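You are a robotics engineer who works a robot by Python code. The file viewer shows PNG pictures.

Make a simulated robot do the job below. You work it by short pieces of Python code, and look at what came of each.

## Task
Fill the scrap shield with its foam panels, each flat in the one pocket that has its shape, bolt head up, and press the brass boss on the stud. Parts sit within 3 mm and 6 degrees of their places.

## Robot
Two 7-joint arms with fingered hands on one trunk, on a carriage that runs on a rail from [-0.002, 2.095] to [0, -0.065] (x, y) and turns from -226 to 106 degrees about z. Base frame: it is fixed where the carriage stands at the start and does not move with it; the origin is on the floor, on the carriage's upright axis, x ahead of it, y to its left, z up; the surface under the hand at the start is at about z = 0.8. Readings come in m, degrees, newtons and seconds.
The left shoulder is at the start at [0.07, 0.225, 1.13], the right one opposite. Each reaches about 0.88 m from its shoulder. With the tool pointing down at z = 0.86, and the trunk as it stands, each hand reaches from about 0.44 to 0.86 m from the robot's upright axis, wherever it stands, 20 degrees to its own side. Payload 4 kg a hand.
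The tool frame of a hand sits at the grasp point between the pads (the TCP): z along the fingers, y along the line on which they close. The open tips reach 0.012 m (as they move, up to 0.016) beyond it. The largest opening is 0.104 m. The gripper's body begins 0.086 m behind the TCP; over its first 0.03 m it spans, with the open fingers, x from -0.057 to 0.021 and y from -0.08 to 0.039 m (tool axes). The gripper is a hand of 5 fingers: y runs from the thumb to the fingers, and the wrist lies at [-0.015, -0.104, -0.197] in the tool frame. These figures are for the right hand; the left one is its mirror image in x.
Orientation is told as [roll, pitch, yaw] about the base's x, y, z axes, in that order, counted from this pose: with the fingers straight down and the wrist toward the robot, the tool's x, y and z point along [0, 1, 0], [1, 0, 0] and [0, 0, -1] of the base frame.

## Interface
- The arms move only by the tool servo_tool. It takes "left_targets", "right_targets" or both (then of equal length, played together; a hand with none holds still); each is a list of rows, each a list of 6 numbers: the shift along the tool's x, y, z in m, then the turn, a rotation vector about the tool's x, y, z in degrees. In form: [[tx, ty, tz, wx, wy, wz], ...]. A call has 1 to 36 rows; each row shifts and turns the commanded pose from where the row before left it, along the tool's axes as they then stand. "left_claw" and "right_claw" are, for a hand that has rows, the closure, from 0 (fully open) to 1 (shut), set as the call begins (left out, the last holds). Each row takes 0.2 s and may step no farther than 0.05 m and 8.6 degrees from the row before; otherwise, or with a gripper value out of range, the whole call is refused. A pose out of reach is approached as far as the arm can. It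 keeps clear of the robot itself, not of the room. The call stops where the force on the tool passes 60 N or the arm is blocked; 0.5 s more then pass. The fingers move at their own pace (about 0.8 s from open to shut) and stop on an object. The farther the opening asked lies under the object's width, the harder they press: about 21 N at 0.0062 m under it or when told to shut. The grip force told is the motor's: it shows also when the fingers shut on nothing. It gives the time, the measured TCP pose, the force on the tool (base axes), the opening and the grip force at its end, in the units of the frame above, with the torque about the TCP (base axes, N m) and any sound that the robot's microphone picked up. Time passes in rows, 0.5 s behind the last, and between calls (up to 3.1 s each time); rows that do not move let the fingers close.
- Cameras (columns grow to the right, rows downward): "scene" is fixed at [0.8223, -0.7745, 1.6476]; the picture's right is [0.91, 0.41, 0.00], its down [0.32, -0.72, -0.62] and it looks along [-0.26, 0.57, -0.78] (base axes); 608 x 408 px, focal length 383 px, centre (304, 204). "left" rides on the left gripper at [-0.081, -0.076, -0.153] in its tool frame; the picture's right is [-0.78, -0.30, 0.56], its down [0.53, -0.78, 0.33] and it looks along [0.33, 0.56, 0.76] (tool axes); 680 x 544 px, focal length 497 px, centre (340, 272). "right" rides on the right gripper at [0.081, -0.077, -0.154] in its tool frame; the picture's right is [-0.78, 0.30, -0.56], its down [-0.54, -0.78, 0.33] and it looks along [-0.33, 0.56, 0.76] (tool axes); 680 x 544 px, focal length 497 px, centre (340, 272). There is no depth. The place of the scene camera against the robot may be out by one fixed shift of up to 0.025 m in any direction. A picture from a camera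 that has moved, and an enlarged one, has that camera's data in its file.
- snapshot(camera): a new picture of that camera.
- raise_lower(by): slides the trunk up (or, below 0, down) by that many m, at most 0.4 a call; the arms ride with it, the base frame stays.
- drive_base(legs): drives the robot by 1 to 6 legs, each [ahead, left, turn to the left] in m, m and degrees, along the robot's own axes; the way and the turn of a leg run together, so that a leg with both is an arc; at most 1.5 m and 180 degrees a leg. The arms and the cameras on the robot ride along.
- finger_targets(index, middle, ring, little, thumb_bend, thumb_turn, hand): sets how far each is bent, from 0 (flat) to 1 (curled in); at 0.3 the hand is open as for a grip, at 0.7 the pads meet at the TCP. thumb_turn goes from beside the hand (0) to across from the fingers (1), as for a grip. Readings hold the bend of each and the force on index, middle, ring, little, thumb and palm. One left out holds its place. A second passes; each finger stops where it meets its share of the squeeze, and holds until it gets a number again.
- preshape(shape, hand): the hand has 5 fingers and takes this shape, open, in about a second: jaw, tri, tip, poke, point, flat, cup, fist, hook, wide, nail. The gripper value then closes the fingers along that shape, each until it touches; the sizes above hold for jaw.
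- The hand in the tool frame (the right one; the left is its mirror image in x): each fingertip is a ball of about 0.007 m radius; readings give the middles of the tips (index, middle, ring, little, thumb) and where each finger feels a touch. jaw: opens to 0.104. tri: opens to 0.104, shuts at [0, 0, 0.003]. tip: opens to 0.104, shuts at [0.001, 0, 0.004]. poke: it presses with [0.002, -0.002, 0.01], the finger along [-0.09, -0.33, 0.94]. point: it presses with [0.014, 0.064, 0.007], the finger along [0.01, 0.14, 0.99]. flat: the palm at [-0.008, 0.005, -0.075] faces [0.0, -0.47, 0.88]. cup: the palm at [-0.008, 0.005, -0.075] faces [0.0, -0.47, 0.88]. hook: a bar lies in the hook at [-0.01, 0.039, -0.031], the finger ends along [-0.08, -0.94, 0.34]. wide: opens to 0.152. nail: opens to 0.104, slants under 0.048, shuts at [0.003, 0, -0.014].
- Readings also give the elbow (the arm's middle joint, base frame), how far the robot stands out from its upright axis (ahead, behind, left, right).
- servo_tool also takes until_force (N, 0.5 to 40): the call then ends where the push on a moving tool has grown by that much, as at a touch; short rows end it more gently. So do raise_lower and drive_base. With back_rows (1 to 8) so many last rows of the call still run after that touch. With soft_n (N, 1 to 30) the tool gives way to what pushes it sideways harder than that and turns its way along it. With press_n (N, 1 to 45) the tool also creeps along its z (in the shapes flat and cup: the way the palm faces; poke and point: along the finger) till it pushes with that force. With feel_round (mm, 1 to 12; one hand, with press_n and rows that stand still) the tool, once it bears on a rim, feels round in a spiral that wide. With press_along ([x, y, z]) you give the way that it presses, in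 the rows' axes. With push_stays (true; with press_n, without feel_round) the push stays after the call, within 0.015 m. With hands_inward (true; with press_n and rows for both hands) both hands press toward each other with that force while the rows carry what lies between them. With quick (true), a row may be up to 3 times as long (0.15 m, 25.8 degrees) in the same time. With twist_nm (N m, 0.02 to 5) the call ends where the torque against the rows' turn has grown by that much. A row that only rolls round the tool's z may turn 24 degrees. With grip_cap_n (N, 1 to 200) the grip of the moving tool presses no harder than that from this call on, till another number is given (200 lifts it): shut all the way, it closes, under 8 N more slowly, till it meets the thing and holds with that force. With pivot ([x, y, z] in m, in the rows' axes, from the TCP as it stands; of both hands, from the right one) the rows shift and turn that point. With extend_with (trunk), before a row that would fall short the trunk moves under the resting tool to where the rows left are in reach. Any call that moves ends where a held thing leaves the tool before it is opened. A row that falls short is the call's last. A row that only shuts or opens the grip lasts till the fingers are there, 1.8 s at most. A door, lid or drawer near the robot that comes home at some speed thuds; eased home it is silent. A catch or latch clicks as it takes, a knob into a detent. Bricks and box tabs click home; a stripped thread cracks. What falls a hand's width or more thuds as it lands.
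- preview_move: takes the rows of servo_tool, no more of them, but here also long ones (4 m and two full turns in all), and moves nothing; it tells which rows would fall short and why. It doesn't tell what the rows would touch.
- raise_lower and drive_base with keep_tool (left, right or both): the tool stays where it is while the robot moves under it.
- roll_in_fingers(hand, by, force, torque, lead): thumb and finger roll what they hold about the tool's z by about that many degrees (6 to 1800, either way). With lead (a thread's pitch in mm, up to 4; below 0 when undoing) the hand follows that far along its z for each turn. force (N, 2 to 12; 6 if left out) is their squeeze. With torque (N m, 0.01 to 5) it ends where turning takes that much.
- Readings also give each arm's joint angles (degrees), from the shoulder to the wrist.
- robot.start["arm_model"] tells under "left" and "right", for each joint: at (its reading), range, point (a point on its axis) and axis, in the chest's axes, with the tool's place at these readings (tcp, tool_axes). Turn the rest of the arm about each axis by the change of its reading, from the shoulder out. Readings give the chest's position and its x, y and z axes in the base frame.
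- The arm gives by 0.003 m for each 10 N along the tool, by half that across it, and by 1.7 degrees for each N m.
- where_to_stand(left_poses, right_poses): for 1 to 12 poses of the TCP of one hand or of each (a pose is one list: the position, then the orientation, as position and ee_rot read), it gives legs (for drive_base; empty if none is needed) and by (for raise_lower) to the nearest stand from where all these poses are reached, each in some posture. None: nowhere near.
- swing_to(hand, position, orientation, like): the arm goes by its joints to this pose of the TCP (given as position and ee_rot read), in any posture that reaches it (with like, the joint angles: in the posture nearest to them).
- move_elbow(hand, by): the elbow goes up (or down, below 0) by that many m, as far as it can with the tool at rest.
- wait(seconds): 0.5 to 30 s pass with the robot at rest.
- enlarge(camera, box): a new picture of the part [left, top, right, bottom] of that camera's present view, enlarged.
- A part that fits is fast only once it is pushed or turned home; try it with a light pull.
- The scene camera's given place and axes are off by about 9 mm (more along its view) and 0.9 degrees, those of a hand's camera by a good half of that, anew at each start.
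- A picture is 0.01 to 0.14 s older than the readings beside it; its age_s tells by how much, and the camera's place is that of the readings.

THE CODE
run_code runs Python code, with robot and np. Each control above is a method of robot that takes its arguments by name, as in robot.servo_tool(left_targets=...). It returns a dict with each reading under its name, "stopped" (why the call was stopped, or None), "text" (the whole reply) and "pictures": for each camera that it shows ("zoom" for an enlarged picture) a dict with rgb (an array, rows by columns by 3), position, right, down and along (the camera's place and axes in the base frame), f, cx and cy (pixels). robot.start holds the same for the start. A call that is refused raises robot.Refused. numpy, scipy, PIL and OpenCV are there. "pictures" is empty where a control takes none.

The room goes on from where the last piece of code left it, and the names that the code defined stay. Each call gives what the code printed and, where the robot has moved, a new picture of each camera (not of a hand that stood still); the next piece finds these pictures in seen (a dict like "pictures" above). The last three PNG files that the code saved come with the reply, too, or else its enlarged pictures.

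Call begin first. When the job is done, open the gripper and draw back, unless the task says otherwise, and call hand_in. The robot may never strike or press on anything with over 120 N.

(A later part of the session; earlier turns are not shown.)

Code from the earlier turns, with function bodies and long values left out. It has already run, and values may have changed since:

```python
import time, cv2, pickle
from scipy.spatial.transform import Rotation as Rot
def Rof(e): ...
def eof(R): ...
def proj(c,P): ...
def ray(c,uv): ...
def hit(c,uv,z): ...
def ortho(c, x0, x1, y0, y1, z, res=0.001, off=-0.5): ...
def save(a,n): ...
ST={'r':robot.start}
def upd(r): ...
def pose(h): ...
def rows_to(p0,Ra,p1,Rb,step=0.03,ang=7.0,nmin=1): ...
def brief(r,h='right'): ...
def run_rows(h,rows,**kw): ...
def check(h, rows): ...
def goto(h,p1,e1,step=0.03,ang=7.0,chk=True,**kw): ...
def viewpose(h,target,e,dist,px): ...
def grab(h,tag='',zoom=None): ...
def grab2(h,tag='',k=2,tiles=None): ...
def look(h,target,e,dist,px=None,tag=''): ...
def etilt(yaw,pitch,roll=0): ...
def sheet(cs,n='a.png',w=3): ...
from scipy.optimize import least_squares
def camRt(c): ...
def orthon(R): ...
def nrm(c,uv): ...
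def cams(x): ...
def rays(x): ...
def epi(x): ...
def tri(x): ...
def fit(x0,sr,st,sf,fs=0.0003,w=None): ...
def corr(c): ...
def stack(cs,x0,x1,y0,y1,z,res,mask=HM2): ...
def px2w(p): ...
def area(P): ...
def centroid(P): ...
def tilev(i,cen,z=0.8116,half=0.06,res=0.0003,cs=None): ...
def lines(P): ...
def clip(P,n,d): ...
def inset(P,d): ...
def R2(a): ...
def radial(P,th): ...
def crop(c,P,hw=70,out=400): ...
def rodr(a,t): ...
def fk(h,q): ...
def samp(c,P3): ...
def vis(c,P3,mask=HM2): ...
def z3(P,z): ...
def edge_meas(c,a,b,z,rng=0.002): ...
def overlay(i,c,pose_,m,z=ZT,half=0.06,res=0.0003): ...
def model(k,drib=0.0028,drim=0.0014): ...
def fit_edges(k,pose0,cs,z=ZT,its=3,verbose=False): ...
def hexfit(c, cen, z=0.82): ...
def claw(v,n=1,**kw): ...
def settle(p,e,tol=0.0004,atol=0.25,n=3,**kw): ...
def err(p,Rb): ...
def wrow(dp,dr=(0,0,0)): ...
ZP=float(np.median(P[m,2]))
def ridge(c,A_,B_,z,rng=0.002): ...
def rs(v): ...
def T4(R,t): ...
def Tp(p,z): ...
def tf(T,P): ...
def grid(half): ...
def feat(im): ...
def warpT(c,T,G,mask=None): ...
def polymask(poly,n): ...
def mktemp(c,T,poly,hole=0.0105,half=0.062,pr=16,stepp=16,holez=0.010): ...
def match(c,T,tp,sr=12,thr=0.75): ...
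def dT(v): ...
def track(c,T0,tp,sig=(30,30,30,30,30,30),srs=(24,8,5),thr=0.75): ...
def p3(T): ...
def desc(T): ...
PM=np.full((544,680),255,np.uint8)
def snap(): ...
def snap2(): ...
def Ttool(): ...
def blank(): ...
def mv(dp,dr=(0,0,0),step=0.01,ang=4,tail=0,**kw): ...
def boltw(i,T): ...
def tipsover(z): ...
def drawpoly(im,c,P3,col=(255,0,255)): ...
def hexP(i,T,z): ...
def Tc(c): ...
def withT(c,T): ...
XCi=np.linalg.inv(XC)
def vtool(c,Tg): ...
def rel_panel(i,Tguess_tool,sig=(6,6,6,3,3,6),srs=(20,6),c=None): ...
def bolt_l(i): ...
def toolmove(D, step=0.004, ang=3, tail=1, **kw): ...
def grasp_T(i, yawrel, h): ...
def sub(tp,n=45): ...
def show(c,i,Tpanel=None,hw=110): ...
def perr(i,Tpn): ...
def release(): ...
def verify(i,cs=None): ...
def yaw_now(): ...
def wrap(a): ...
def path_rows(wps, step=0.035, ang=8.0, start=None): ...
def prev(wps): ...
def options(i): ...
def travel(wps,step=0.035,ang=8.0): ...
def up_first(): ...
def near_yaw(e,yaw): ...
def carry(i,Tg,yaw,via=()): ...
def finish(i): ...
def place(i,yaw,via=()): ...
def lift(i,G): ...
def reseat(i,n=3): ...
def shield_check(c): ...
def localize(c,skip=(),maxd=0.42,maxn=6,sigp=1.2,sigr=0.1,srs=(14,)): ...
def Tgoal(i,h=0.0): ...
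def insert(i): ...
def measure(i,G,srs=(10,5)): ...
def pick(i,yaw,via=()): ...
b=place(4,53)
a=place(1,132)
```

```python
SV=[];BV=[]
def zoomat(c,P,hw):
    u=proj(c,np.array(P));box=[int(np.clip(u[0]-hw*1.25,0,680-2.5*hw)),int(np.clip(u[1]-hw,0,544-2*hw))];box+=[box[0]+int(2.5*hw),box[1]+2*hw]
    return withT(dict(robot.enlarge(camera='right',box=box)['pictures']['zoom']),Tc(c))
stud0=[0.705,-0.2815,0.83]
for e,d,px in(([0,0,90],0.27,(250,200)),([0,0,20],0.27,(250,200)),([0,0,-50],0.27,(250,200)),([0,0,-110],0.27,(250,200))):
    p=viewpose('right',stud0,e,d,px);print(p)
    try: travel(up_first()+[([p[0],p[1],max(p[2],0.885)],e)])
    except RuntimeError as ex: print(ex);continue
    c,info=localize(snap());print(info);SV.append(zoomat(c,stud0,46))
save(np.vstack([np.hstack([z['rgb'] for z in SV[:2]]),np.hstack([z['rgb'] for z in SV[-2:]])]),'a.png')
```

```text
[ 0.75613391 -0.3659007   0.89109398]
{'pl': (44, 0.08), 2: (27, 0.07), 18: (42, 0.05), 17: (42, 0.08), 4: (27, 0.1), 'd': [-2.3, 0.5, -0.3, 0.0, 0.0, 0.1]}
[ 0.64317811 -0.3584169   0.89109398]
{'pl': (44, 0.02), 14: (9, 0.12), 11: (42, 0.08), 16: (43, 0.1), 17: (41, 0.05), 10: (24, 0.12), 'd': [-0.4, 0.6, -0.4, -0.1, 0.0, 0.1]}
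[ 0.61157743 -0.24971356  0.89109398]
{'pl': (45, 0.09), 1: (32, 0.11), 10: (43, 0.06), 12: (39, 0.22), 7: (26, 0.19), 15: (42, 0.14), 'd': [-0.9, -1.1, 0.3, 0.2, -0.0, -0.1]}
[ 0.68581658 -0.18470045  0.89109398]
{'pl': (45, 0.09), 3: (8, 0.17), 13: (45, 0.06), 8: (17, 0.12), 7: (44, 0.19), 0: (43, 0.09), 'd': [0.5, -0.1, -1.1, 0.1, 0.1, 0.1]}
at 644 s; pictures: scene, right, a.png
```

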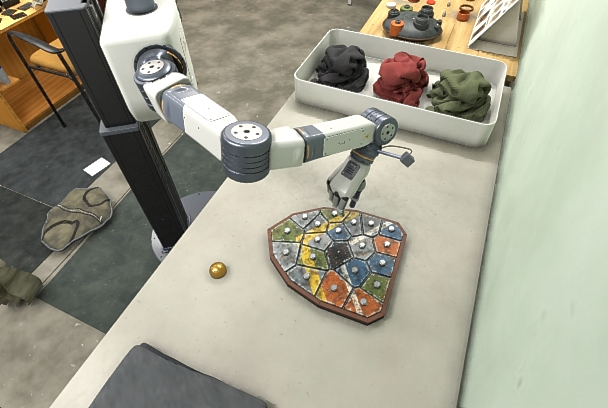

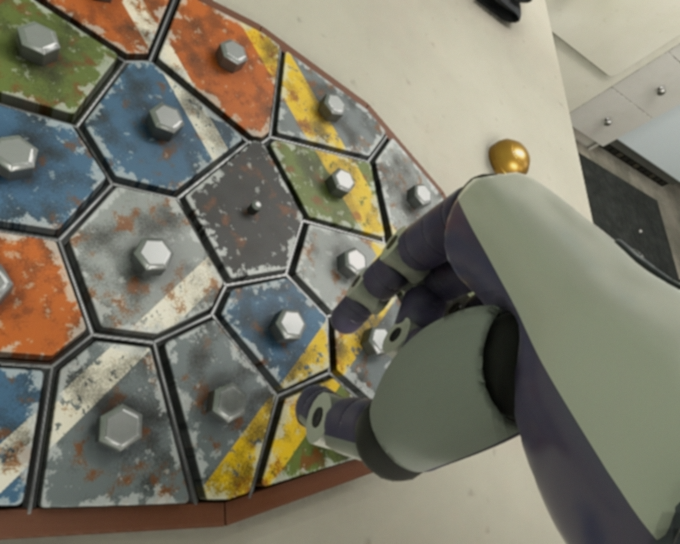

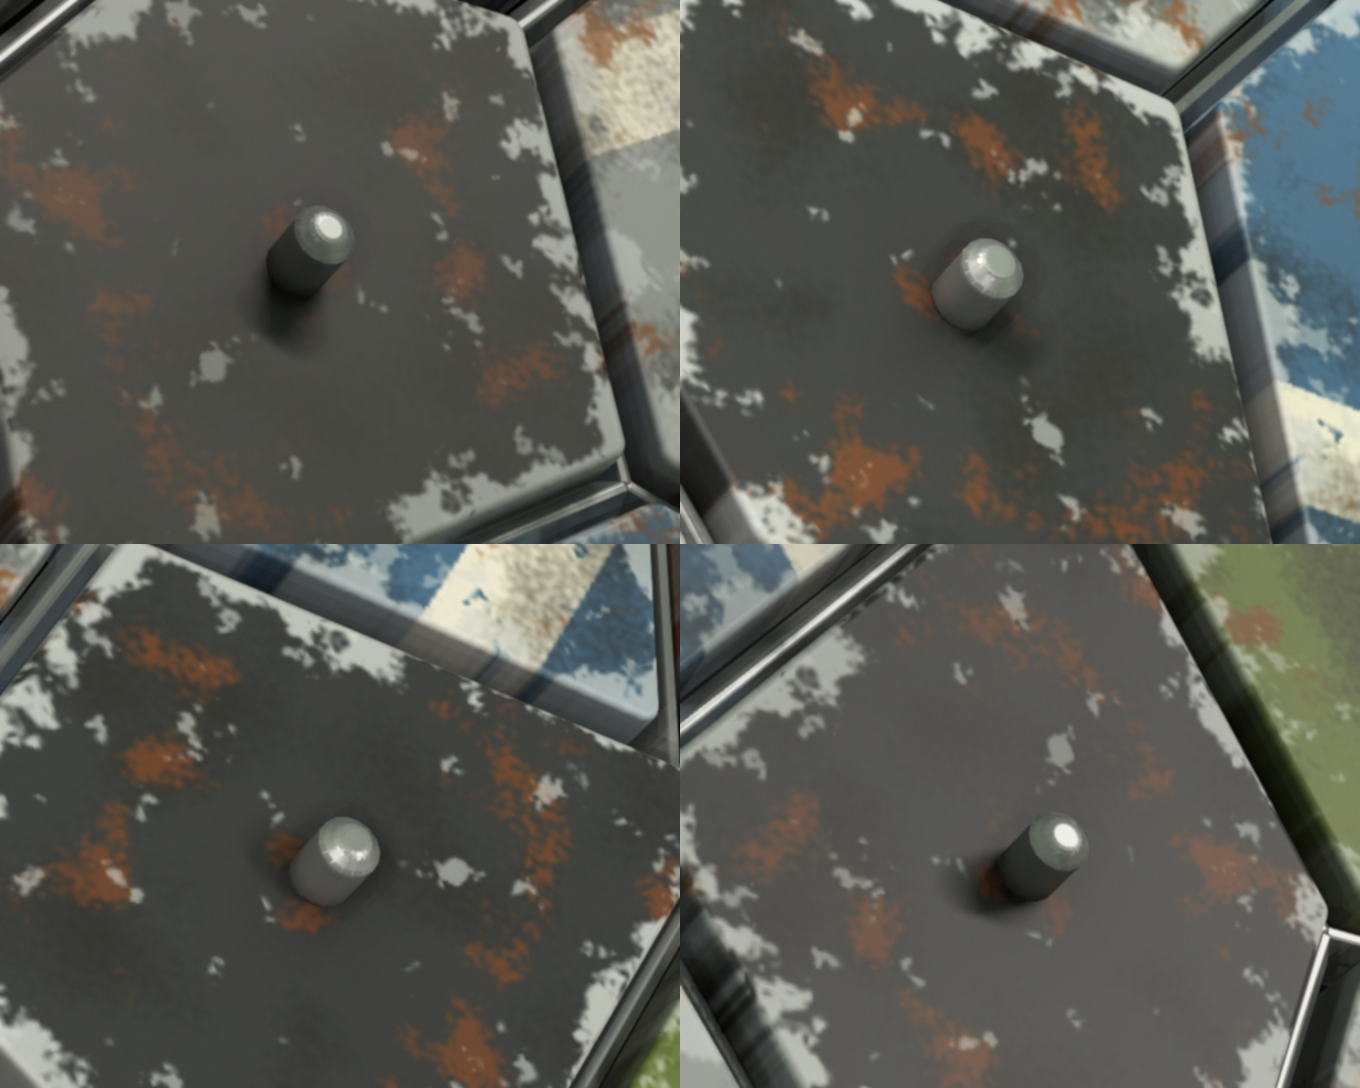

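```python
def triang(cs,uvs):
    A=np.zeros((3,3));b=np.zeros(3)
    for c,uv in zip(cs,uvs):
        d=ray(c,np.array(uv,float));d/=np.linalg.norm(d);Mx=np.eye(3)-np.outer(d,d);A+=Mx;b+=Mx@c['position']
    P=np.linalg.solve(A,b);return P,[(proj(c,P)-uv).round(1).tolist() for c,uv in zip(cs,uvs)]
STUD,res=triang(SV,[(329,227),(1000-680,261),(350,835-544),(1066-680,835-544)]);print(STUD,res)
print('diam',58/SV[1]['f']*np.linalg.norm(STUD-SV[1]['position']))
travel([([0.58,-0.36,0.96],[0,0,-20])])
r=upd(robot.drive_base(legs=[[0,0,-26]],keep_tool='right'));print(r['stopped'],r['robot x, y, heading'])
boss0=[0.442,-0.432,0.81]
for e,d,px in(([0,0,70],0.27,(250,200)),([0,0,0],0.27,(250,200)),([0,-20,-20],0.25,(290,170)),([0,0,-70],0.27,(250,200))):
    p=viewpose('right',boss0,e,d,px);print(p)
    try: travel([([p[0],p[1],max(p[2],0.875)],e)])
    except RuntimeError as ex: print(ex);continue
    c,info=localize(snap());print(info);BV.append(zoomat(c,boss0,70))
save(np.vstack([np.hstack([z['rgb'] for z in BV[:2]]),np.hstack([z['rgb'] for z in BV[-2:]])]),'a.png')
```

```text
[ 0.70194282 -0.27977354  0.8327065 ] [[4.1, 1.1], [-0.8, -1.3], [4.4, 4.9], [-2.2, 0.2]]
diam 0.005386612344497653
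None [-0.0011, -0.0617, 11.5]
[ 0.46118342 -0.52879955  0.87109398]
{11: (38, 0.05), 'd': [0.7, 1.0, -0.3, -0.0, 0.0, 0.0]}
[ 0.3575993  -0.48313391  0.87109398]
{}
[ 0.33747757 -0.44292425  0.80706458]
right hand would fall short: row 1, 2 (row 1: joint 4 at its end (1 is at the shoulder); short by 0.008 m and 4.0 degrees; the last pose is in reach with the trunk moved by 0.1 m; with extend_with the robot looks for a place from which the rows are in reach)
[ 0.3650831  -0.37017811  0.87109398]
right hand would fall short: row 1, 2, 3 (row 1: joint 4 at its end (1 is at the shoulder); short by 0.017 m and 10.0 degrees; the last pose is in reach with the trunk moved by 0.1 m; with extend_with the robot looks for a place from which the rows are in reach)
at 656 s; pictures: scene, right, left, a.png
```

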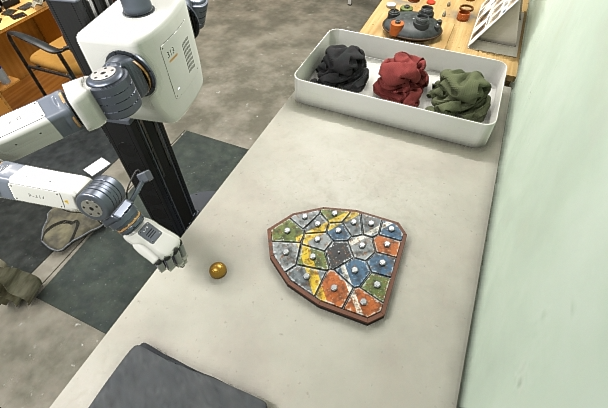

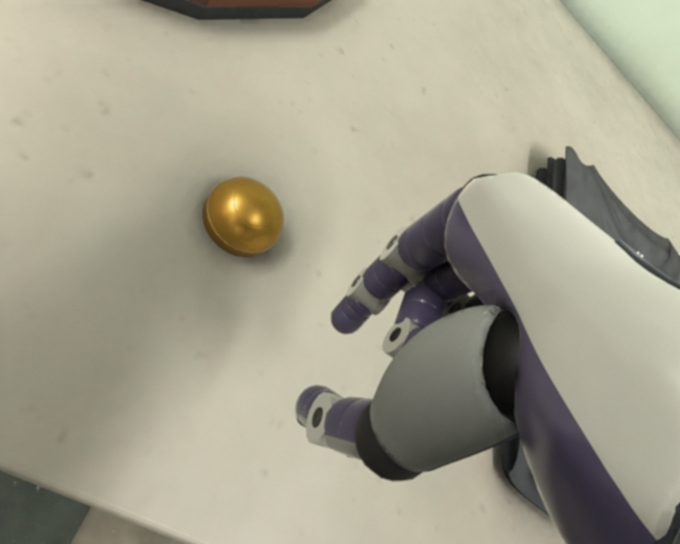

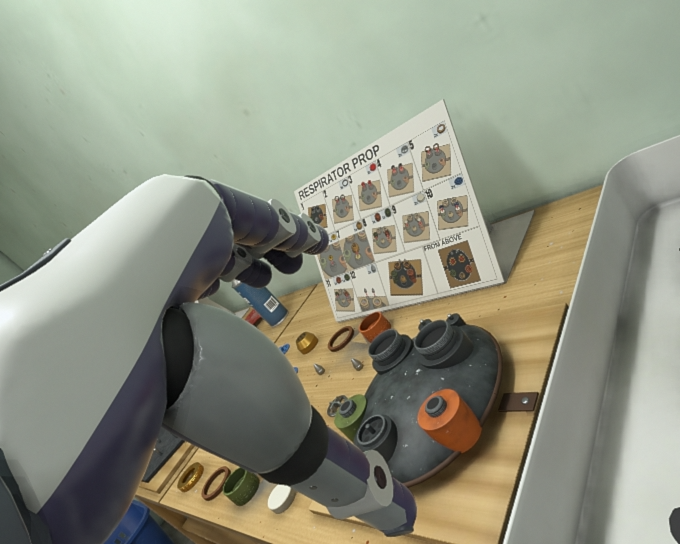

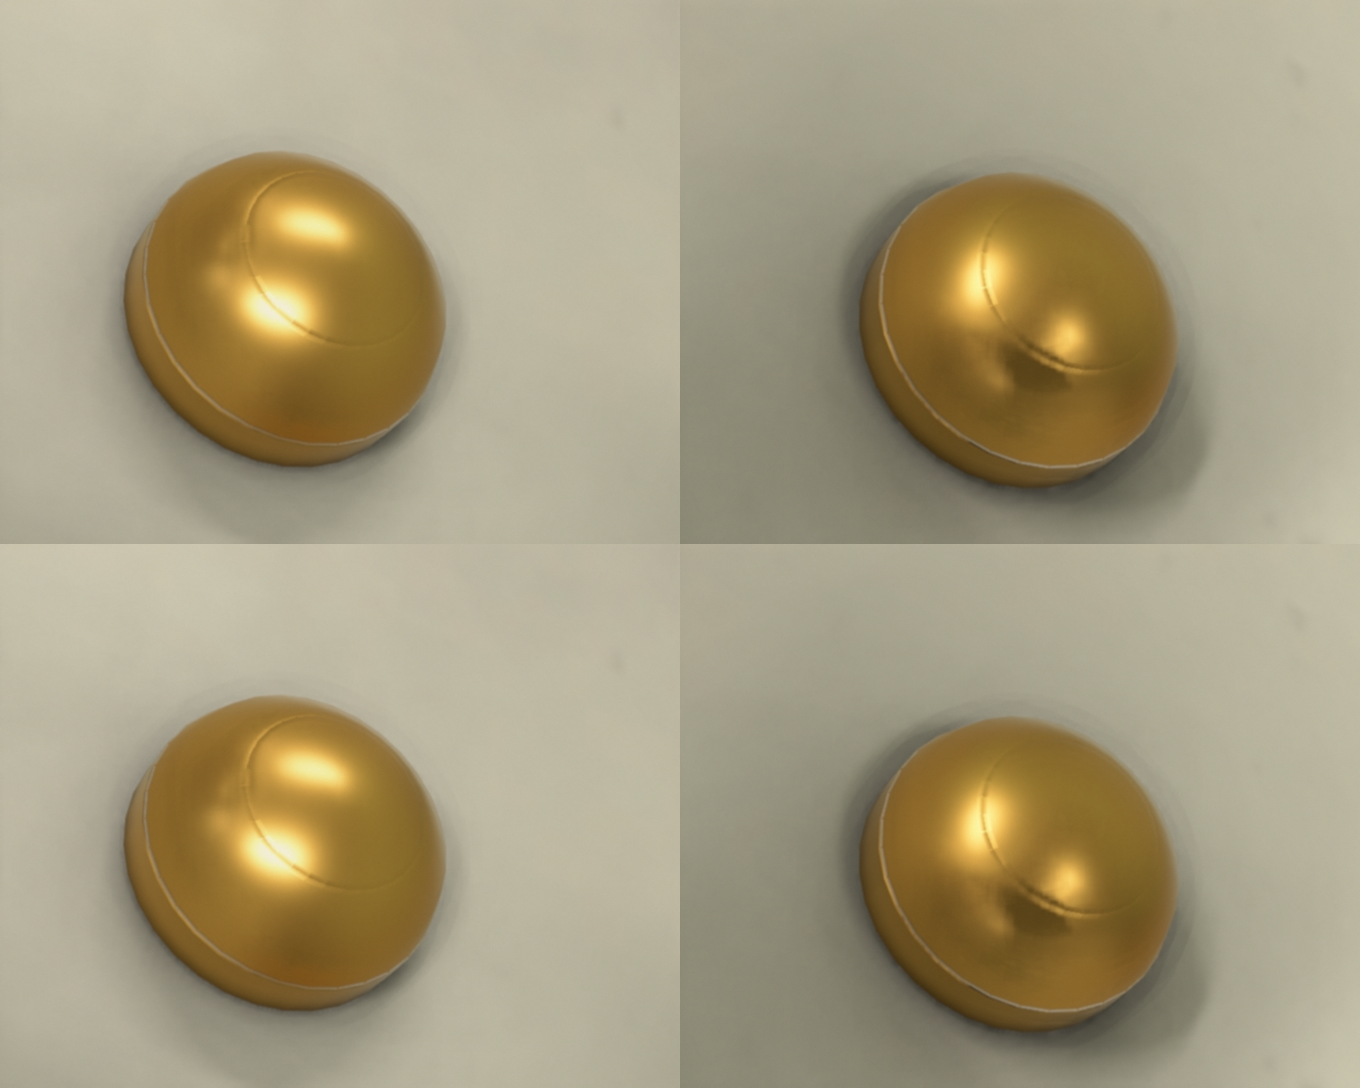

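```python
ptsB=[dict(top=[(152,225),(146,260),(150,305),(165,350),(190,385),(230,417),(280,438),(330,444),(380,433)],bot=[(124,295),(132,345),(160,392),(200,428),(250,457),(300,466),(350,456)],ring=[(320,172),(275,180),(250,210),(246,250),(265,295),(300,327),(350,345),(395,337)]),
dict(top=[(215,230),(202,270),(203,320),(222,372),(255,415),(300,447),(360,466),(410,462)],bot=[(180,320),(190,375),(225,428),(275,467),(330,485),(380,484)],ring=[(325,208),(305,245),(305,290),(330,330),(370,360),(410,370),(450,360)])]
def rs(v):
    out=[]
    for j,(c,pt) in enumerate(zip(BV,ptsB)):
        cen=v[2*j:2*j+2]
        for nm,r_,z_ in(('bot',v[4],0.8007),('top',v[4],v[5]),('ring',v[6],v[7])):
            out+=list((np.linalg.norm(hit(c,np.array(pt[nm],float),z_)[:,:2]-cen,axis=1)-r_)*1e3)
    return np.array(out)
s=least_squares(rs,[0.442,-0.432,0.442,-0.432,0.022,0.808,0.013,0.817],x_scale=1e-3);print(s.x.round(4),s.fun.std());bf=s.x
def goldmask(im):
    f=im.astype(np.float32);m=((f[...,0]-f[...,2])/(f[...,0]+1)>0.36)&(f[...,1]>0.6*f[...,0])&(f[...,0]>f[...,1]*1.04)
    return m
for j,c in enumerate(BV):
    m=goldmask(c['rgb']).astype(np.uint8);cn=max(cv2.findContours(m,cv2.RETR_EXTERNAL,cv2.CHAIN_APPROX_NONE)[0],key=cv2.contourArea);hull=cv2.convexHull(cn)
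    m=np.zeros_like(m);cv2.fillPoly(m,[hull],1);an=np.radians(np.arange(0,360,4.));prof=[]
    for z in np.arange(0.8007,0.829,0.002):
        rr=0
        for r_ in np.arange(0.0,0.026,0.0001):
            uv=proj(c,z3(bf[2*j:2*j+2]+r_*np.stack([np.cos(an),np.sin(an)],1),z)).astype(int)
            if m[uv[:,1],uv[:,0]].all(): rr=r_
            else: break
        prof.append((round((z-0.8007)*1e3),round(rr*1e3,1)))
    print([(a,float(b)) for a,b in prof])
```

```text
[ 0.4364 -0.4376  0.4368 -0.4364  0.0218  0.8085  0.013   0.8222] 0.14829413260771432
[(0, 21.5), (2, 21.6), (4, 21.6), (6, 21.6), (8, 21.7), (10, 21.2), (12, 20.6), (14, 19.4), (16, 17.9), (18, 16.2), (20, 14.6), (22, 13.0), (24, 11.3), (26, 9.6), (28, 8.0)]
[(0, 21.6), (2, 21.7), (4, 21.7), (6, 21.6), (8, 21.6), (10, 21.2), (12, 20.5), (14, 19.3), (16, 17.8), (18, 16.1), (20, 14.5), (22, 12.8), (24, 11.3), (26, 9.5), (28, 7.9)]
at 656 s; pictures: none, as the robot has not moved
```

```python
BOSS=np.array([0.4366,-0.4370]);BR=0.0217
for y in(20,35,50):
    print(y,prev([([*BOSS,0.89],[0,0,y]),([*BOSS,0.811],[0,0,y])])[0],prev([([*STUD[:2],0.89],[0,0,y]),([*STUD[:2],0.83],[0,0,y])])[0])
travel([([*BOSS,0.89],[0,0,35])])
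upd(robot.preshape(shape='tri',hand='right'))
for v in(0.4,0.45,0.5,0.55,0.6,0.65,0.45):
    r=claw(v,3);print(v,r['right_opening'],r['right_fingertips'])
```

```text
20 True True
35 True True
50 True True
0.4 0.0613 [[0.0088, 0.0383, 0.0034], [-0.0083, 0.038, 0.0043], [-0.025, -0.0071, -0.0542], [-0.0351, -0.0078, -0.0606], [0.0, -0.0383, 0.0033]]
0.45 0.0566 [[0.0082, 0.0362, 0.0044], [-0.0095, 0.0368, 0.0033], [-0.025, -0.0071, -0.0542], [-0.0374, -0.0077, -0.0618], [-0.0002, -0.0359, 0.0032]]
0.5 0.0514 [[0.0098, 0.0333, 0.004], [-0.0089, 0.0337, 0.0041], [-0.025, -0.0071, -0.0542], [-0.0359, -0.0074, -0.0619], [-0.0002, -0.0333, 0.0036]]
0.55 0.0455 [[0.0086, 0.0299, 0.0041], [-0.0087, 0.0299, 0.0039], [-0.025, -0.0071, -0.0542], [-0.037, -0.0077, -0.0618], [0.0005, -0.0304, 0.0031]]
0.6 0.0404 [[0.0081, 0.0282, 0.0034], [-0.0093, 0.0278, 0.0042], [-0.0249, -0.0069, -0.0557], [-0.0356, -0.0085, -0.0615], [0.0001, -0.0288, 0.0027]]
0.65 0.0376 [[0.0083, 0.025, 0.0035], [-0.009, 0.0249, 0.0045], [-0.0254, -0.0071, -0.0545], [-0.0364, -0.0079, -0.0619], [0.0002, -0.0261, 0.0035]]
0.45 0.0547 [[0.008, 0.035, 0.0039], [-0.0089, 0.0355, 0.0042], [-0.0254, -0.0071, -0.0545], [-0.0364, -0.0079, -0.0619], [0.0001, -0.0356, 0.0034]]
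at 667 s; pictures: scene, right
```

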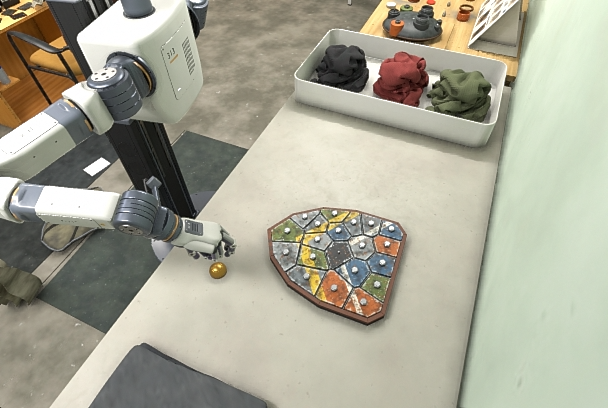

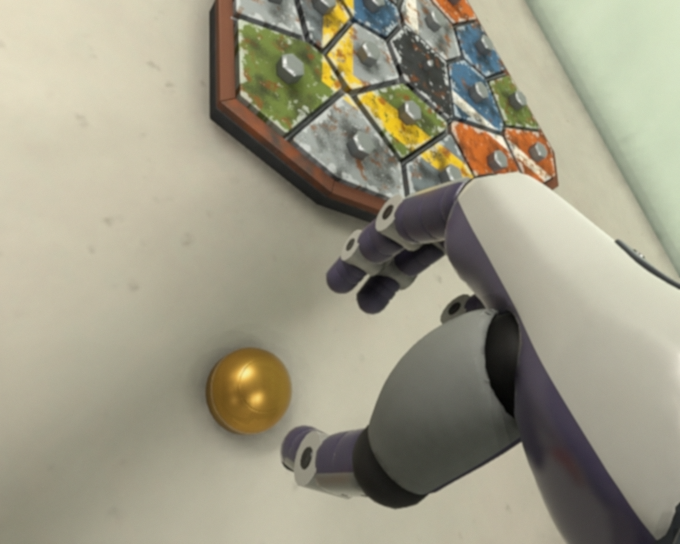

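```python
from scipy.spatial import ConvexHull
an=np.radians(np.arange(0,360,3.));CI=np.stack([np.cos(an),np.sin(an)],1)
PROF=[(BR-0.0001,0.0),(BR,0.0078)]+[(BR*np.cos(t),0.0078+0.0171*np.sin(t)) for t in np.radians(np.arange(6,88,6.))]
BPTS=np.vstack([z3(CI*r_,z_) for r_,z_ in PROF])
def boss_fit(z,T0,sig=(10,10,0.3,0.3,0.3)):
    im=z['rgb'];m=goldmask(im).astype(np.uint8)
    h0=cv2.convexHull(proj(z,tf(T0,BPTS*1.25-[0,0,0.002])).astype(np.int32));roi=np.zeros_like(m);cv2.fillPoly(roi,[h0],1);m&=roi
    m=cv2.morphologyEx(m,cv2.MORPH_CLOSE,np.ones((7,7),np.uint8))
    cn=max(cv2.findContours(m,cv2.RETR_EXTERNAL,cv2.CHAIN_APPROX_NONE)[0],key=cv2.contourArea)[::3,0].astype(float)+0.5
    f=im.astype(np.float32);purple=((f[...,2]>f[...,1]*1.05)).astype(np.uint8);purple=cv2.dilate(cv2.morphologyEx(purple,cv2.MORPH_OPEN,np.ones((3,3),np.uint8)),np.ones((15,15),np.uint8))
    cn=cn[purple[cn[:,1].astype(int),cn[:,0].astype(int)]==0]
    sc=np.linalg.norm(T0[:3,3]-z['position'])/z['f']*1e3;sig=np.array(sig,float)
    def sd(v):
        eq=ConvexHull(proj(z,tf(T0@dT([*v,0]),BPTS))).equations;return ((cn@eq[:,:2].T+eq[:,2]).max(1)+0.5)*sc
    v=np.zeros(5)
    for fs in(1.0,0.3,0.15):
        def rs(v):
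            e=sd(v)/fs;return np.concatenate([np.sign(e)*np.sqrt(np.log1p(e*e))*0.35,v/sig])
        v=least_squares(rs,v,diff_step=None,x_scale=1.0).x
    e=sd(v);return T0@dT([*v,0]),(int((np.abs(e)<0.3).sum()),len(e),round(float(np.median(np.abs(e))),2))
def boss_draw(z,T):
    im=z['rgb'].copy();u=proj(z,tf(T,BPTS));cv2.polylines(im,[np.round(u[ConvexHull(u).vertices]*16-8).astype(np.int32)],True,(255,0,255),1,cv2.LINE_AA,4)
    for r_,z_ in((BR,0.0078),(0.013,0.0215)):
        for q in proj(z,tf(T,z3(CI*r_,z_)))[::3]: cv2.circle(im,(int(q[0]),int(q[1])),1,(0,0,255),-1)
    return im
def boss_rel(Gb,sig):
    c=snap();Tt=Tc(c)@XCi;z=zoomat(c,tf(Tt@Gb,np.array([[0,0,0.01]]))[0],80);T,inf=boss_fit(z,Tt@Gb,sig);return np.linalg.inv(Tt)@T,inf,boss_draw(z,T)
goto('right',[*BOSS,0.842],[0,0,35],step=0.016)
for k in range(3):
    Gb=np.linalg.inv(Ttool())@Tp([*BOSS,0],0.8007);Gb,inf,im=boss_rel(Gb,(10,10,0.7,0.2,0.2));print((Gb[:3,3]*1e3).round(1),inf)
    if np.linalg.norm(Gb[:2,3]-[0,0.0005])<0.0008: break
    toolmove(T4(np.eye(3),[Gb[0,3]*0.8,(Gb[1,3]-0.0005)*0.8,0]))
mv([0,0,-0.02],step=0.005,until_force=3)
r=mv([0,0,-0.014],step=0.0015,until_force=2);brief(r)
Gb=np.linalg.inv(Ttool())@Tp([*BOSS,0],0.8007);Gb[2,3]=0.012;Gb,inf,im2=boss_rel(Gb,(10,10,0.3,0.2,0.2));print((Gb[:3,3]*1e3).round(1),inf,r['right_finger forces'])
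save(np.hstack([im,im2]),'a.png')
```

```text
[-1.7 -1.9 42.4] (256, 296, 0.1)
[-1.  -0.2 43. ] (270, 320, 0.09)
[-0.1  1.1 43.1] (276, 318, 0.1)
t 672.9 stop stopped in row 9 (right hand): the force on the tool changed by as much as was asked; the commanded pose now lies on the row's line, as far along as the tool got right [0.4343, -0.4396, 0.8115] [-0.2, -0.1, 35.5] F [0.2, -0.1, 0.7] open 0.0551 grip 0.2
[-0.2  2.7 12.1] (250, 360, 0.12) [0.0, 0.9, 0.1, 0.0, 0.1, 0.0]
at 673 s; pictures: scene, right, a.png
```

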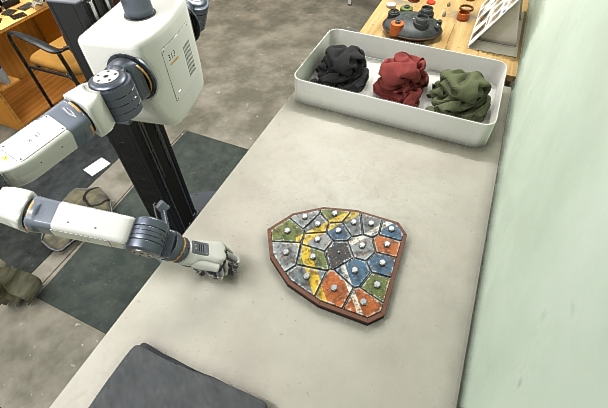

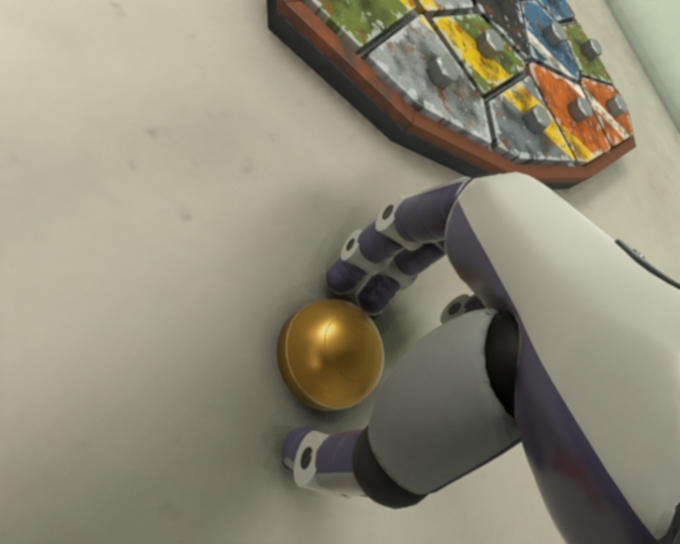

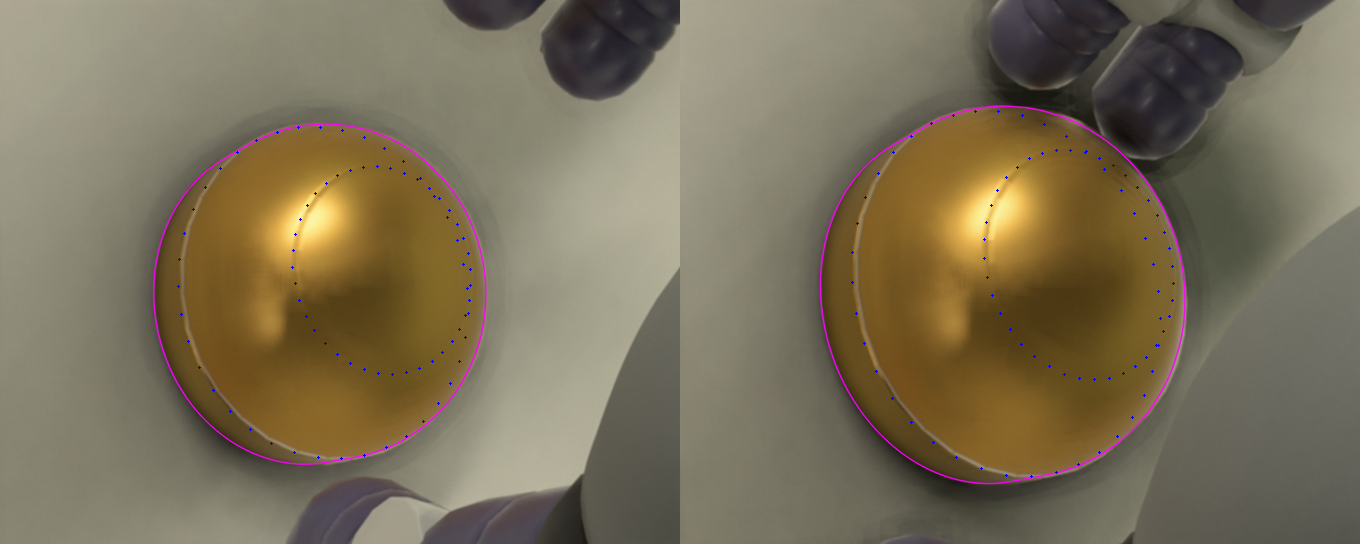

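```python
claw(1.0,1,grip_cap_n=8);r=upd(robot.wait(seconds=1.0));brief(r);print(r['right_finger forces'],r['right_fingertips'])
Gb,inf,im=boss_rel(Gb,(10,10,0.4,1,1));print((Gb[:3,3]*1e3).round(1),inf,desc(Ttool()@Gb))
r=mv([0,0,0.02],step=0.004,tail=4);brief(r);print(r['right_finger forces'],r.get('right_mean force'))
Gb,inf,im2=boss_rel(Gb,(10,10,1,3,3));print((Gb[:3,3]*1e3).round(1),inf,desc(Ttool()@Gb))
save(np.hstack([im,im2]),'a.png')
```

```text
t 675.5 stop None right [0.4341, -0.4396, 0.8115] [-0.2, 0.0, 35.5] F [0.2, 0.5, -0.3] open 0.0376 grip 8.6
[3.8, 3.4, 0.0, 0.0, 7.5, 0.1] [[0.0084, 0.0243, 0.0046], [-0.0078, 0.0251, 0.0043], [-0.0252, -0.0041, -0.066], [-0.0371, -0.006, -0.0706], [-0.0003, -0.0281, 0.0027]]
[-1.  -0.7 12.3] (233, 258, 0.08) xyz [ 0.4341 -0.4408  0.7992] tilt [ 1.1 -1. ] yaw 0.01
t 677.6 stop None right [0.4341, -0.4399, 0.8326] [-0.2, -0.1, 35.5] F [0.7, 0.1, 0.4] open 0.0376 grip 8.0
[3.8, 3.5, 0.0, 0.0, 7.4, 0.1] [0.11, 0.0, -0.3]
[-0.9 -0.8 12.2] (229, 268, 0.06) xyz [ 0.434  -0.4411  0.8204] tilt [ 1.3 -1.7] yaw 0.02
at 678 s; pictures: scene, right, a.png
```

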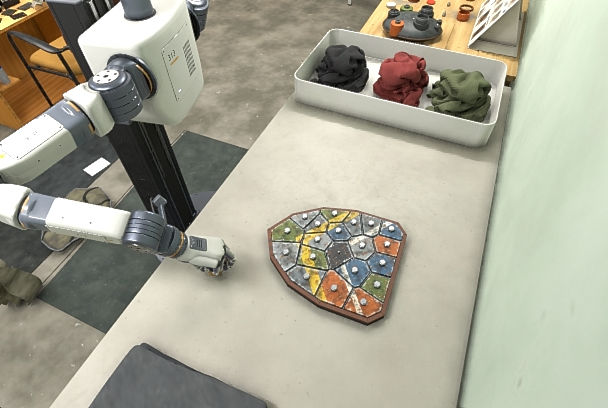

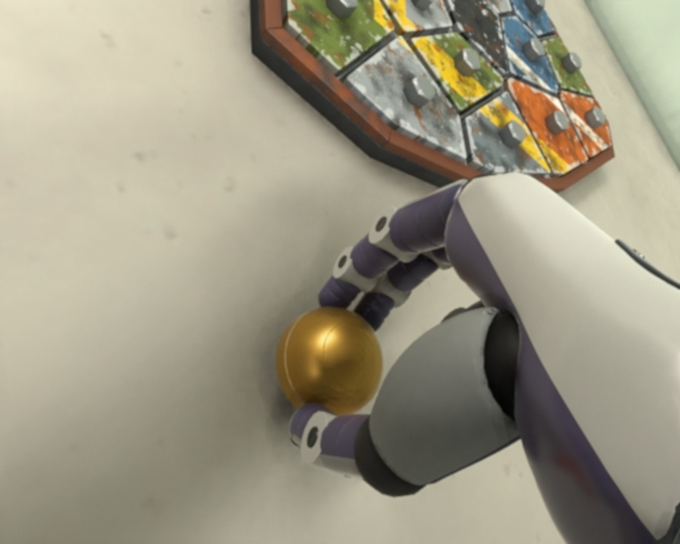

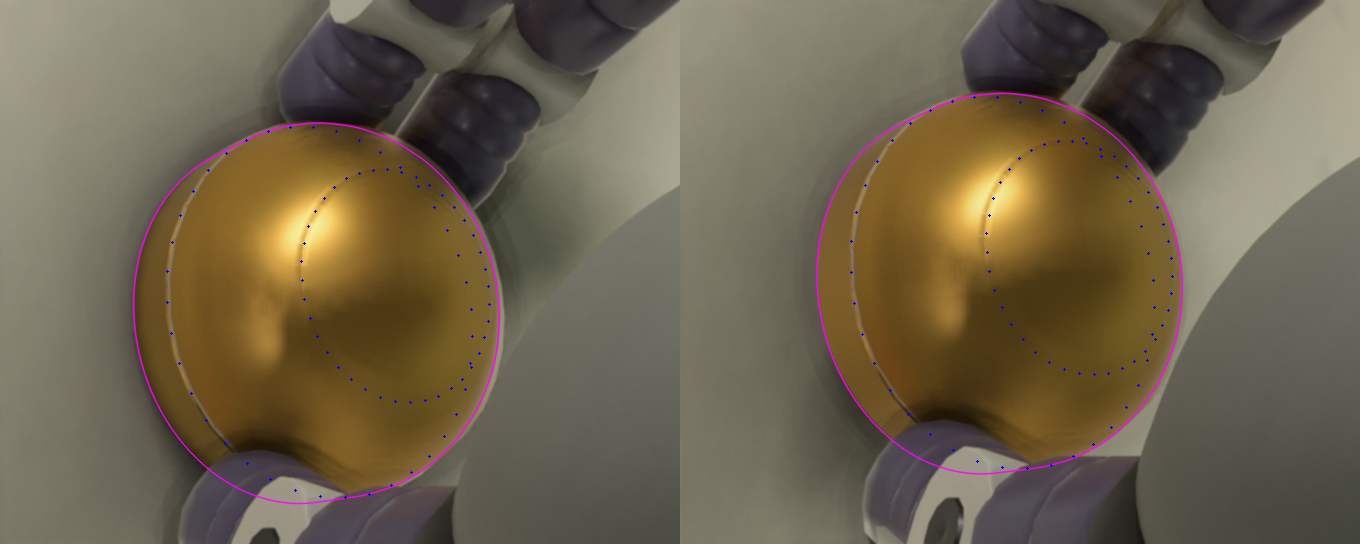

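```python
Gb0=T4(Rof([0,0,35.5]).T,[-0.0007,-0.0008,0.0122])
Gb,inf,im2=boss_rel(Gb0,(10,10,0.3,0.05,0.05));print((Gb[:3,3]*1e3).round(2),inf)
PM_tip=PM.copy()
PM=np.full((544,680),255,np.uint8);cv2.fillPoly(PM,[np.array([[272,360],[290,315],[315,295],[335,245],[380,205],[470,172],[520,168],[680,255],[680,544],[530,544],[515,450],[410,500],[360,495],[295,460],[285,410]])],0)
def Tboss(h): return Tp([*STUD[:2],0],ZP+h)
Tt=Tboss(0.02)@np.linalg.inv(Gb);e=eof(Tt[:3,:3]);p=Tt[:3,3];print(p,e)
travel(up_first()+[([p[0],p[1],0.9],e)],step=0.025);goto('right',p,e,step=0.012)
def bmeas():
    c,info=localize(snap());Tt=Tc(c)@XCi;Tb=Tt@Gb;print('boss',((Tb[:3,3]-Tboss(0)[:3,3])*1e3).round(1),np.degrees(Tb[:2,2]).round(1),info);return c,Tt,Tb
c,Tt,Tb=bmeas()
for n,h in enumerate((0.013,0.0105,0.0105,0.0105,0.0105)):
    D=np.linalg.inv(Tt)@Tboss(h)@np.linalg.inv(Gb);g=(0.8,0.7,0.55,0.55,0.55)[n];D[:2,3]*=g;D[:3,:3]=Rot.from_rotvec(Rot.from_matrix(D[:3,:3]).as_rotvec()*g).as_matrix()
    toolmove(D,step=0.003,until_force=3);c,Tt,Tb=bmeas()
    if n>=1 and np.linalg.norm(Tb[:2,3]-STUD[:2])<0.0005: break
z=zoomat(c,Tb[:3,3]+[0,0,0.01],80);save(boss_draw(z,Tb),'a.png')
```

```text
[-1.25 -0.62 12.45] (232, 267, 0.13)
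[ 0.70171857 -0.27839436  0.85698166] [-0.00600508 -0.00151046 35.50000008]
boss [-0.5 -0.4 20.2] [ 0.1 -0. ] {'pl': (11, 0.02), 16: (41, 0.13), 10: (25, 0.09), 17: (19, 0.07), 15: (41, 0.09), 1: (31, 0.05), 'd': [0.2, 0.1, -0.7, -0.0, 0.0, 0.1]}
boss [-0.6 -0.4 13.5] [ 0.1 -0.1] {'pl': (9, 0.02), 16: (42, 0.16), 10: (25, 0.07), 17: (19, 0.07), 15: (41, 0.12), 1: (31, 0.07), 'd': [1.0, -0.2, -1.1, -0.0, 0.1, 0.1]}
boss [ 0.4  0.  10.6] [ 0.  -0.1] {'pl': (10, 0.01), 16: (40, 0.13), 10: (24, 0.07), 17: (19, 0.06), 15: (41, 0.12), 1: (31, 0.08), 'd': [-0.8, -0.6, 0.0, -0.0, 0.0, 0.0]}
at 685 s; pictures: scene, right, a.png
```

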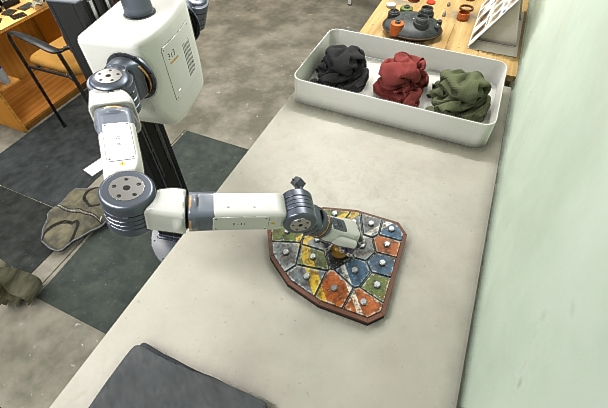

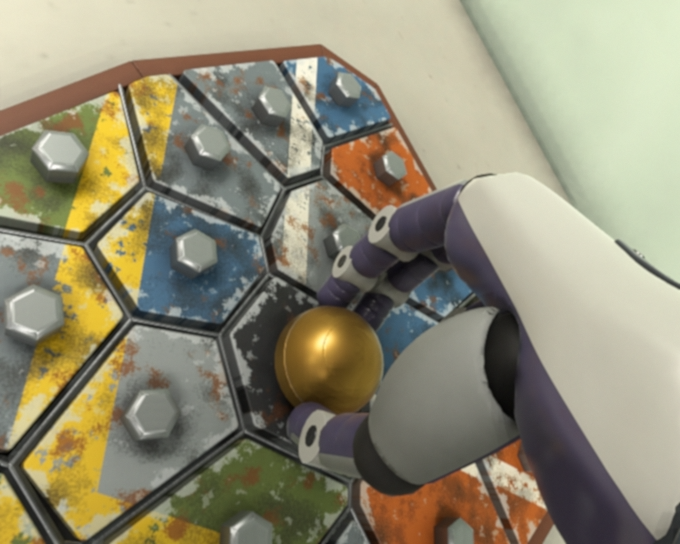

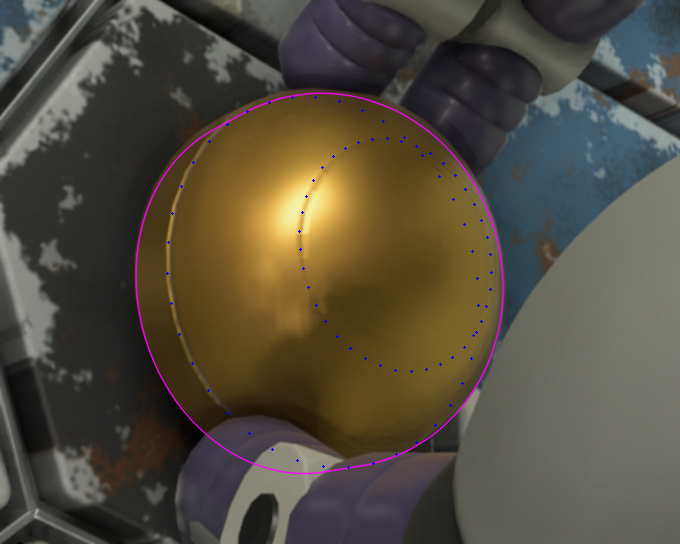

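```python
T,inf=boss_fit(z,Tb,(3,3,0.3,0.05,0.05));Gb=np.linalg.inv(Tt)@T;print((Gb[:3,3]*1e3).round(2),inf,((T[:3,3]-Tboss(0)[:3,3])*1e3).round(1))
d=(Tboss(0)[:3,3]-T[:3,3])*0.6
mv([d[0],d[1],-0.0005],tail=1);c,Tt,Tb=bmeas()
r=mv([0,0,-0.011],step=0.001,until_force=3);brief(r);print([l for l in r['text'].split('\n') if 'sound' in l or 'heard' in l or 'click' in l])
c,Tt,Tb=bmeas();z=zoomat(c,Tb[:3,3]+[0,0,0.01],80);T,inf=boss_fit(z,Tb,(3,3,1,2,2));print(inf,((T[:3,3]-Tboss(0)[:3,3])*1e3).round(1),np.degrees(T[:2,2]).round(1));save(boss_draw(z,T),'a.png')
```

```text
[-0.72 -0.61 12.24] (143, 256, 0.22) [ 0.1  0.4 10.8]
boss [-0.   0.4  9.8] [ 0.1 -0. ] {'pl': (9, 0.04), 10: (25, 0.08), 16: (42, 0.16), 17: (16, 0.09), 15: (41, 0.1), 1: (31, 0.08), 'd': [0.8, 0.8, 0.3, -0.1, 0.1, 0.2]}
t 688.0 stop None right [0.7016, -0.2791, 0.8362] [-0.1, 0.0, 35.4] F [-0.2, 0.0, 0.6] open 0.0371 grip 7.9
[]
boss [-0.3  0.3 -0.1] [ 0.  -0.1] {16: (41, 0.14), 10: (25, 0.08), 17: (14, 0.08), 15: (41, 0.09), 1: (30, 0.07), 'd': [0.4, 0.2, -1.0, -0.1, 0.0, 0.1]}
(189, 306, 0.13) [-1.   0.3  1. ] [ 2.3 -1.9]
at 688 s; pictures: scene, right, a.png
```

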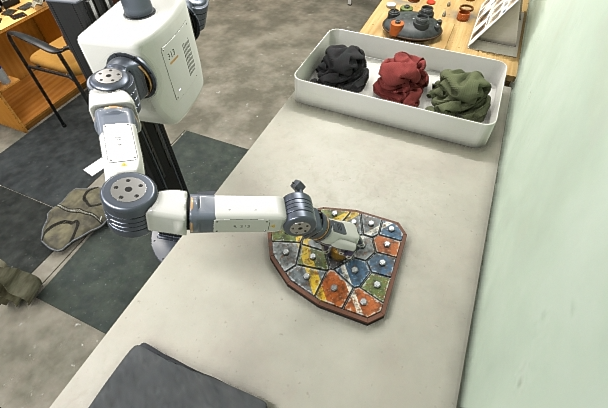

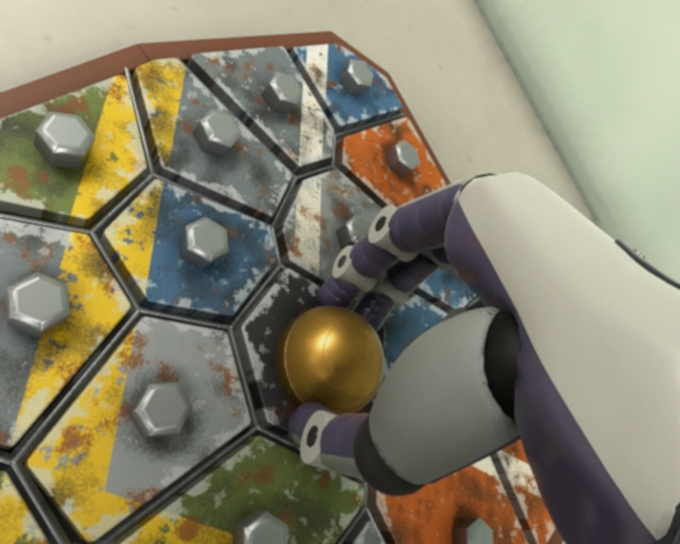

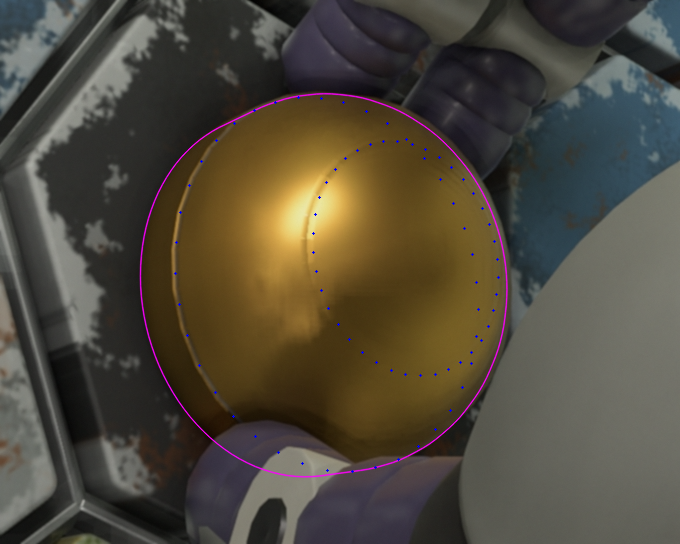

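```python
known=set(ST['r'].keys())
def extra(r): 
    print('   ',[l for l in r['text'].split('\n') if not(l.startswith(('left','right_','time','trunk','robot x','stands','chest','right joints')))])
r=mv([0,0,-0.004],step=0.0005,until_force=7);brief(r);print(r['right_finger forces']);extra(r)
c,Tt,Tb=bmeas();z=zoomat(c,Tb[:3,3]+[0,0,0.01],80);T,inf=boss_fit(z,Tboss(0),(3,3,1,2,2));print(inf,((T[:3,3]-Tboss(0)[:3,3])*1e3).round(1),np.degrees(T[:2,2]).round(1));im=boss_draw(z,T)
r=mv([0,0,0.0008],tail=1);brief(r)
r=claw(0.47,2);extra(r);mv([0,0,0.01],step=0.004);r=mv([0,0,0.04],step=0.015);brief(r)
PM=np.full((544,680),255,np.uint8);cv2.fillPoly(PM,[np.array([[320,275],[345,230],[380,200],[470,172],[520,168],[680,255],[680,544],[530,544],[515,450],[410,510],[360,500],[290,485],[275,430],[355,420],[385,350],[395,315],[360,315]])],0)
c,info=localize(snap());z=zoomat(c,Tboss(0.01)[:3,3],70);T,inf=boss_fit(z,Tboss(0),(3,3,2,2,2));print(info,inf,((T[:3,3]-Tboss(0)[:3,3])*1e3).round(1),np.degrees(T[:2,2]).round(1))
save(np.hstack([im,boss_draw(z,Tboss(0))]),'a.png')
```

```text
t 690.0 stop None right [0.7017, -0.2789, 0.8358] [-0.1, -0.1, 35.4] F [-0.2, -1.1, 6.4] open 0.037 grip 7.9
[3.5, 5.5, 0.1, 0.0, 10.7, 0.0]
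    []
boss [-0.2  0.4 -0.7] [-0.1 -0.1] {16: (41, 0.15), 10: (25, 0.08), 17: (15, 0.08), 15: (41, 0.1), 1: (30, 0.08), 'd': [0.1, -0.5, -1.0, -0.1, 0.0, 0.1]}
(187, 301, 0.13) [-1.   0.4  0.8] [ 2.4 -1.8]
t 690.7 stop None right [0.7014, -0.2789, 0.8358] [-0.1, -0.1, 35.4] F [1.6, -0.6, 6.2] open 0.037 grip 7.8
    []
t 694.9 stop None right [0.7019, -0.2786, 0.8821] [-0.1, 0.0, 35.4] F [-0.9, 1.1, -0.5] open 0.055 grip 0.1
{'pl': (12, 0.0), 16: (41, 0.15), 10: (23, 0.1), 17: (23, 0.06), 15: (42, 0.12), 1: (31, 0.09), 'd': [-1.1, 0.0, -0.3, -0.1, 0.0, 0.1]} (227, 433, 0.28) [-1.7  0.5  1. ] [ 4.1 -1.7]
at 695 s; pictures: scene, right, a.png
```

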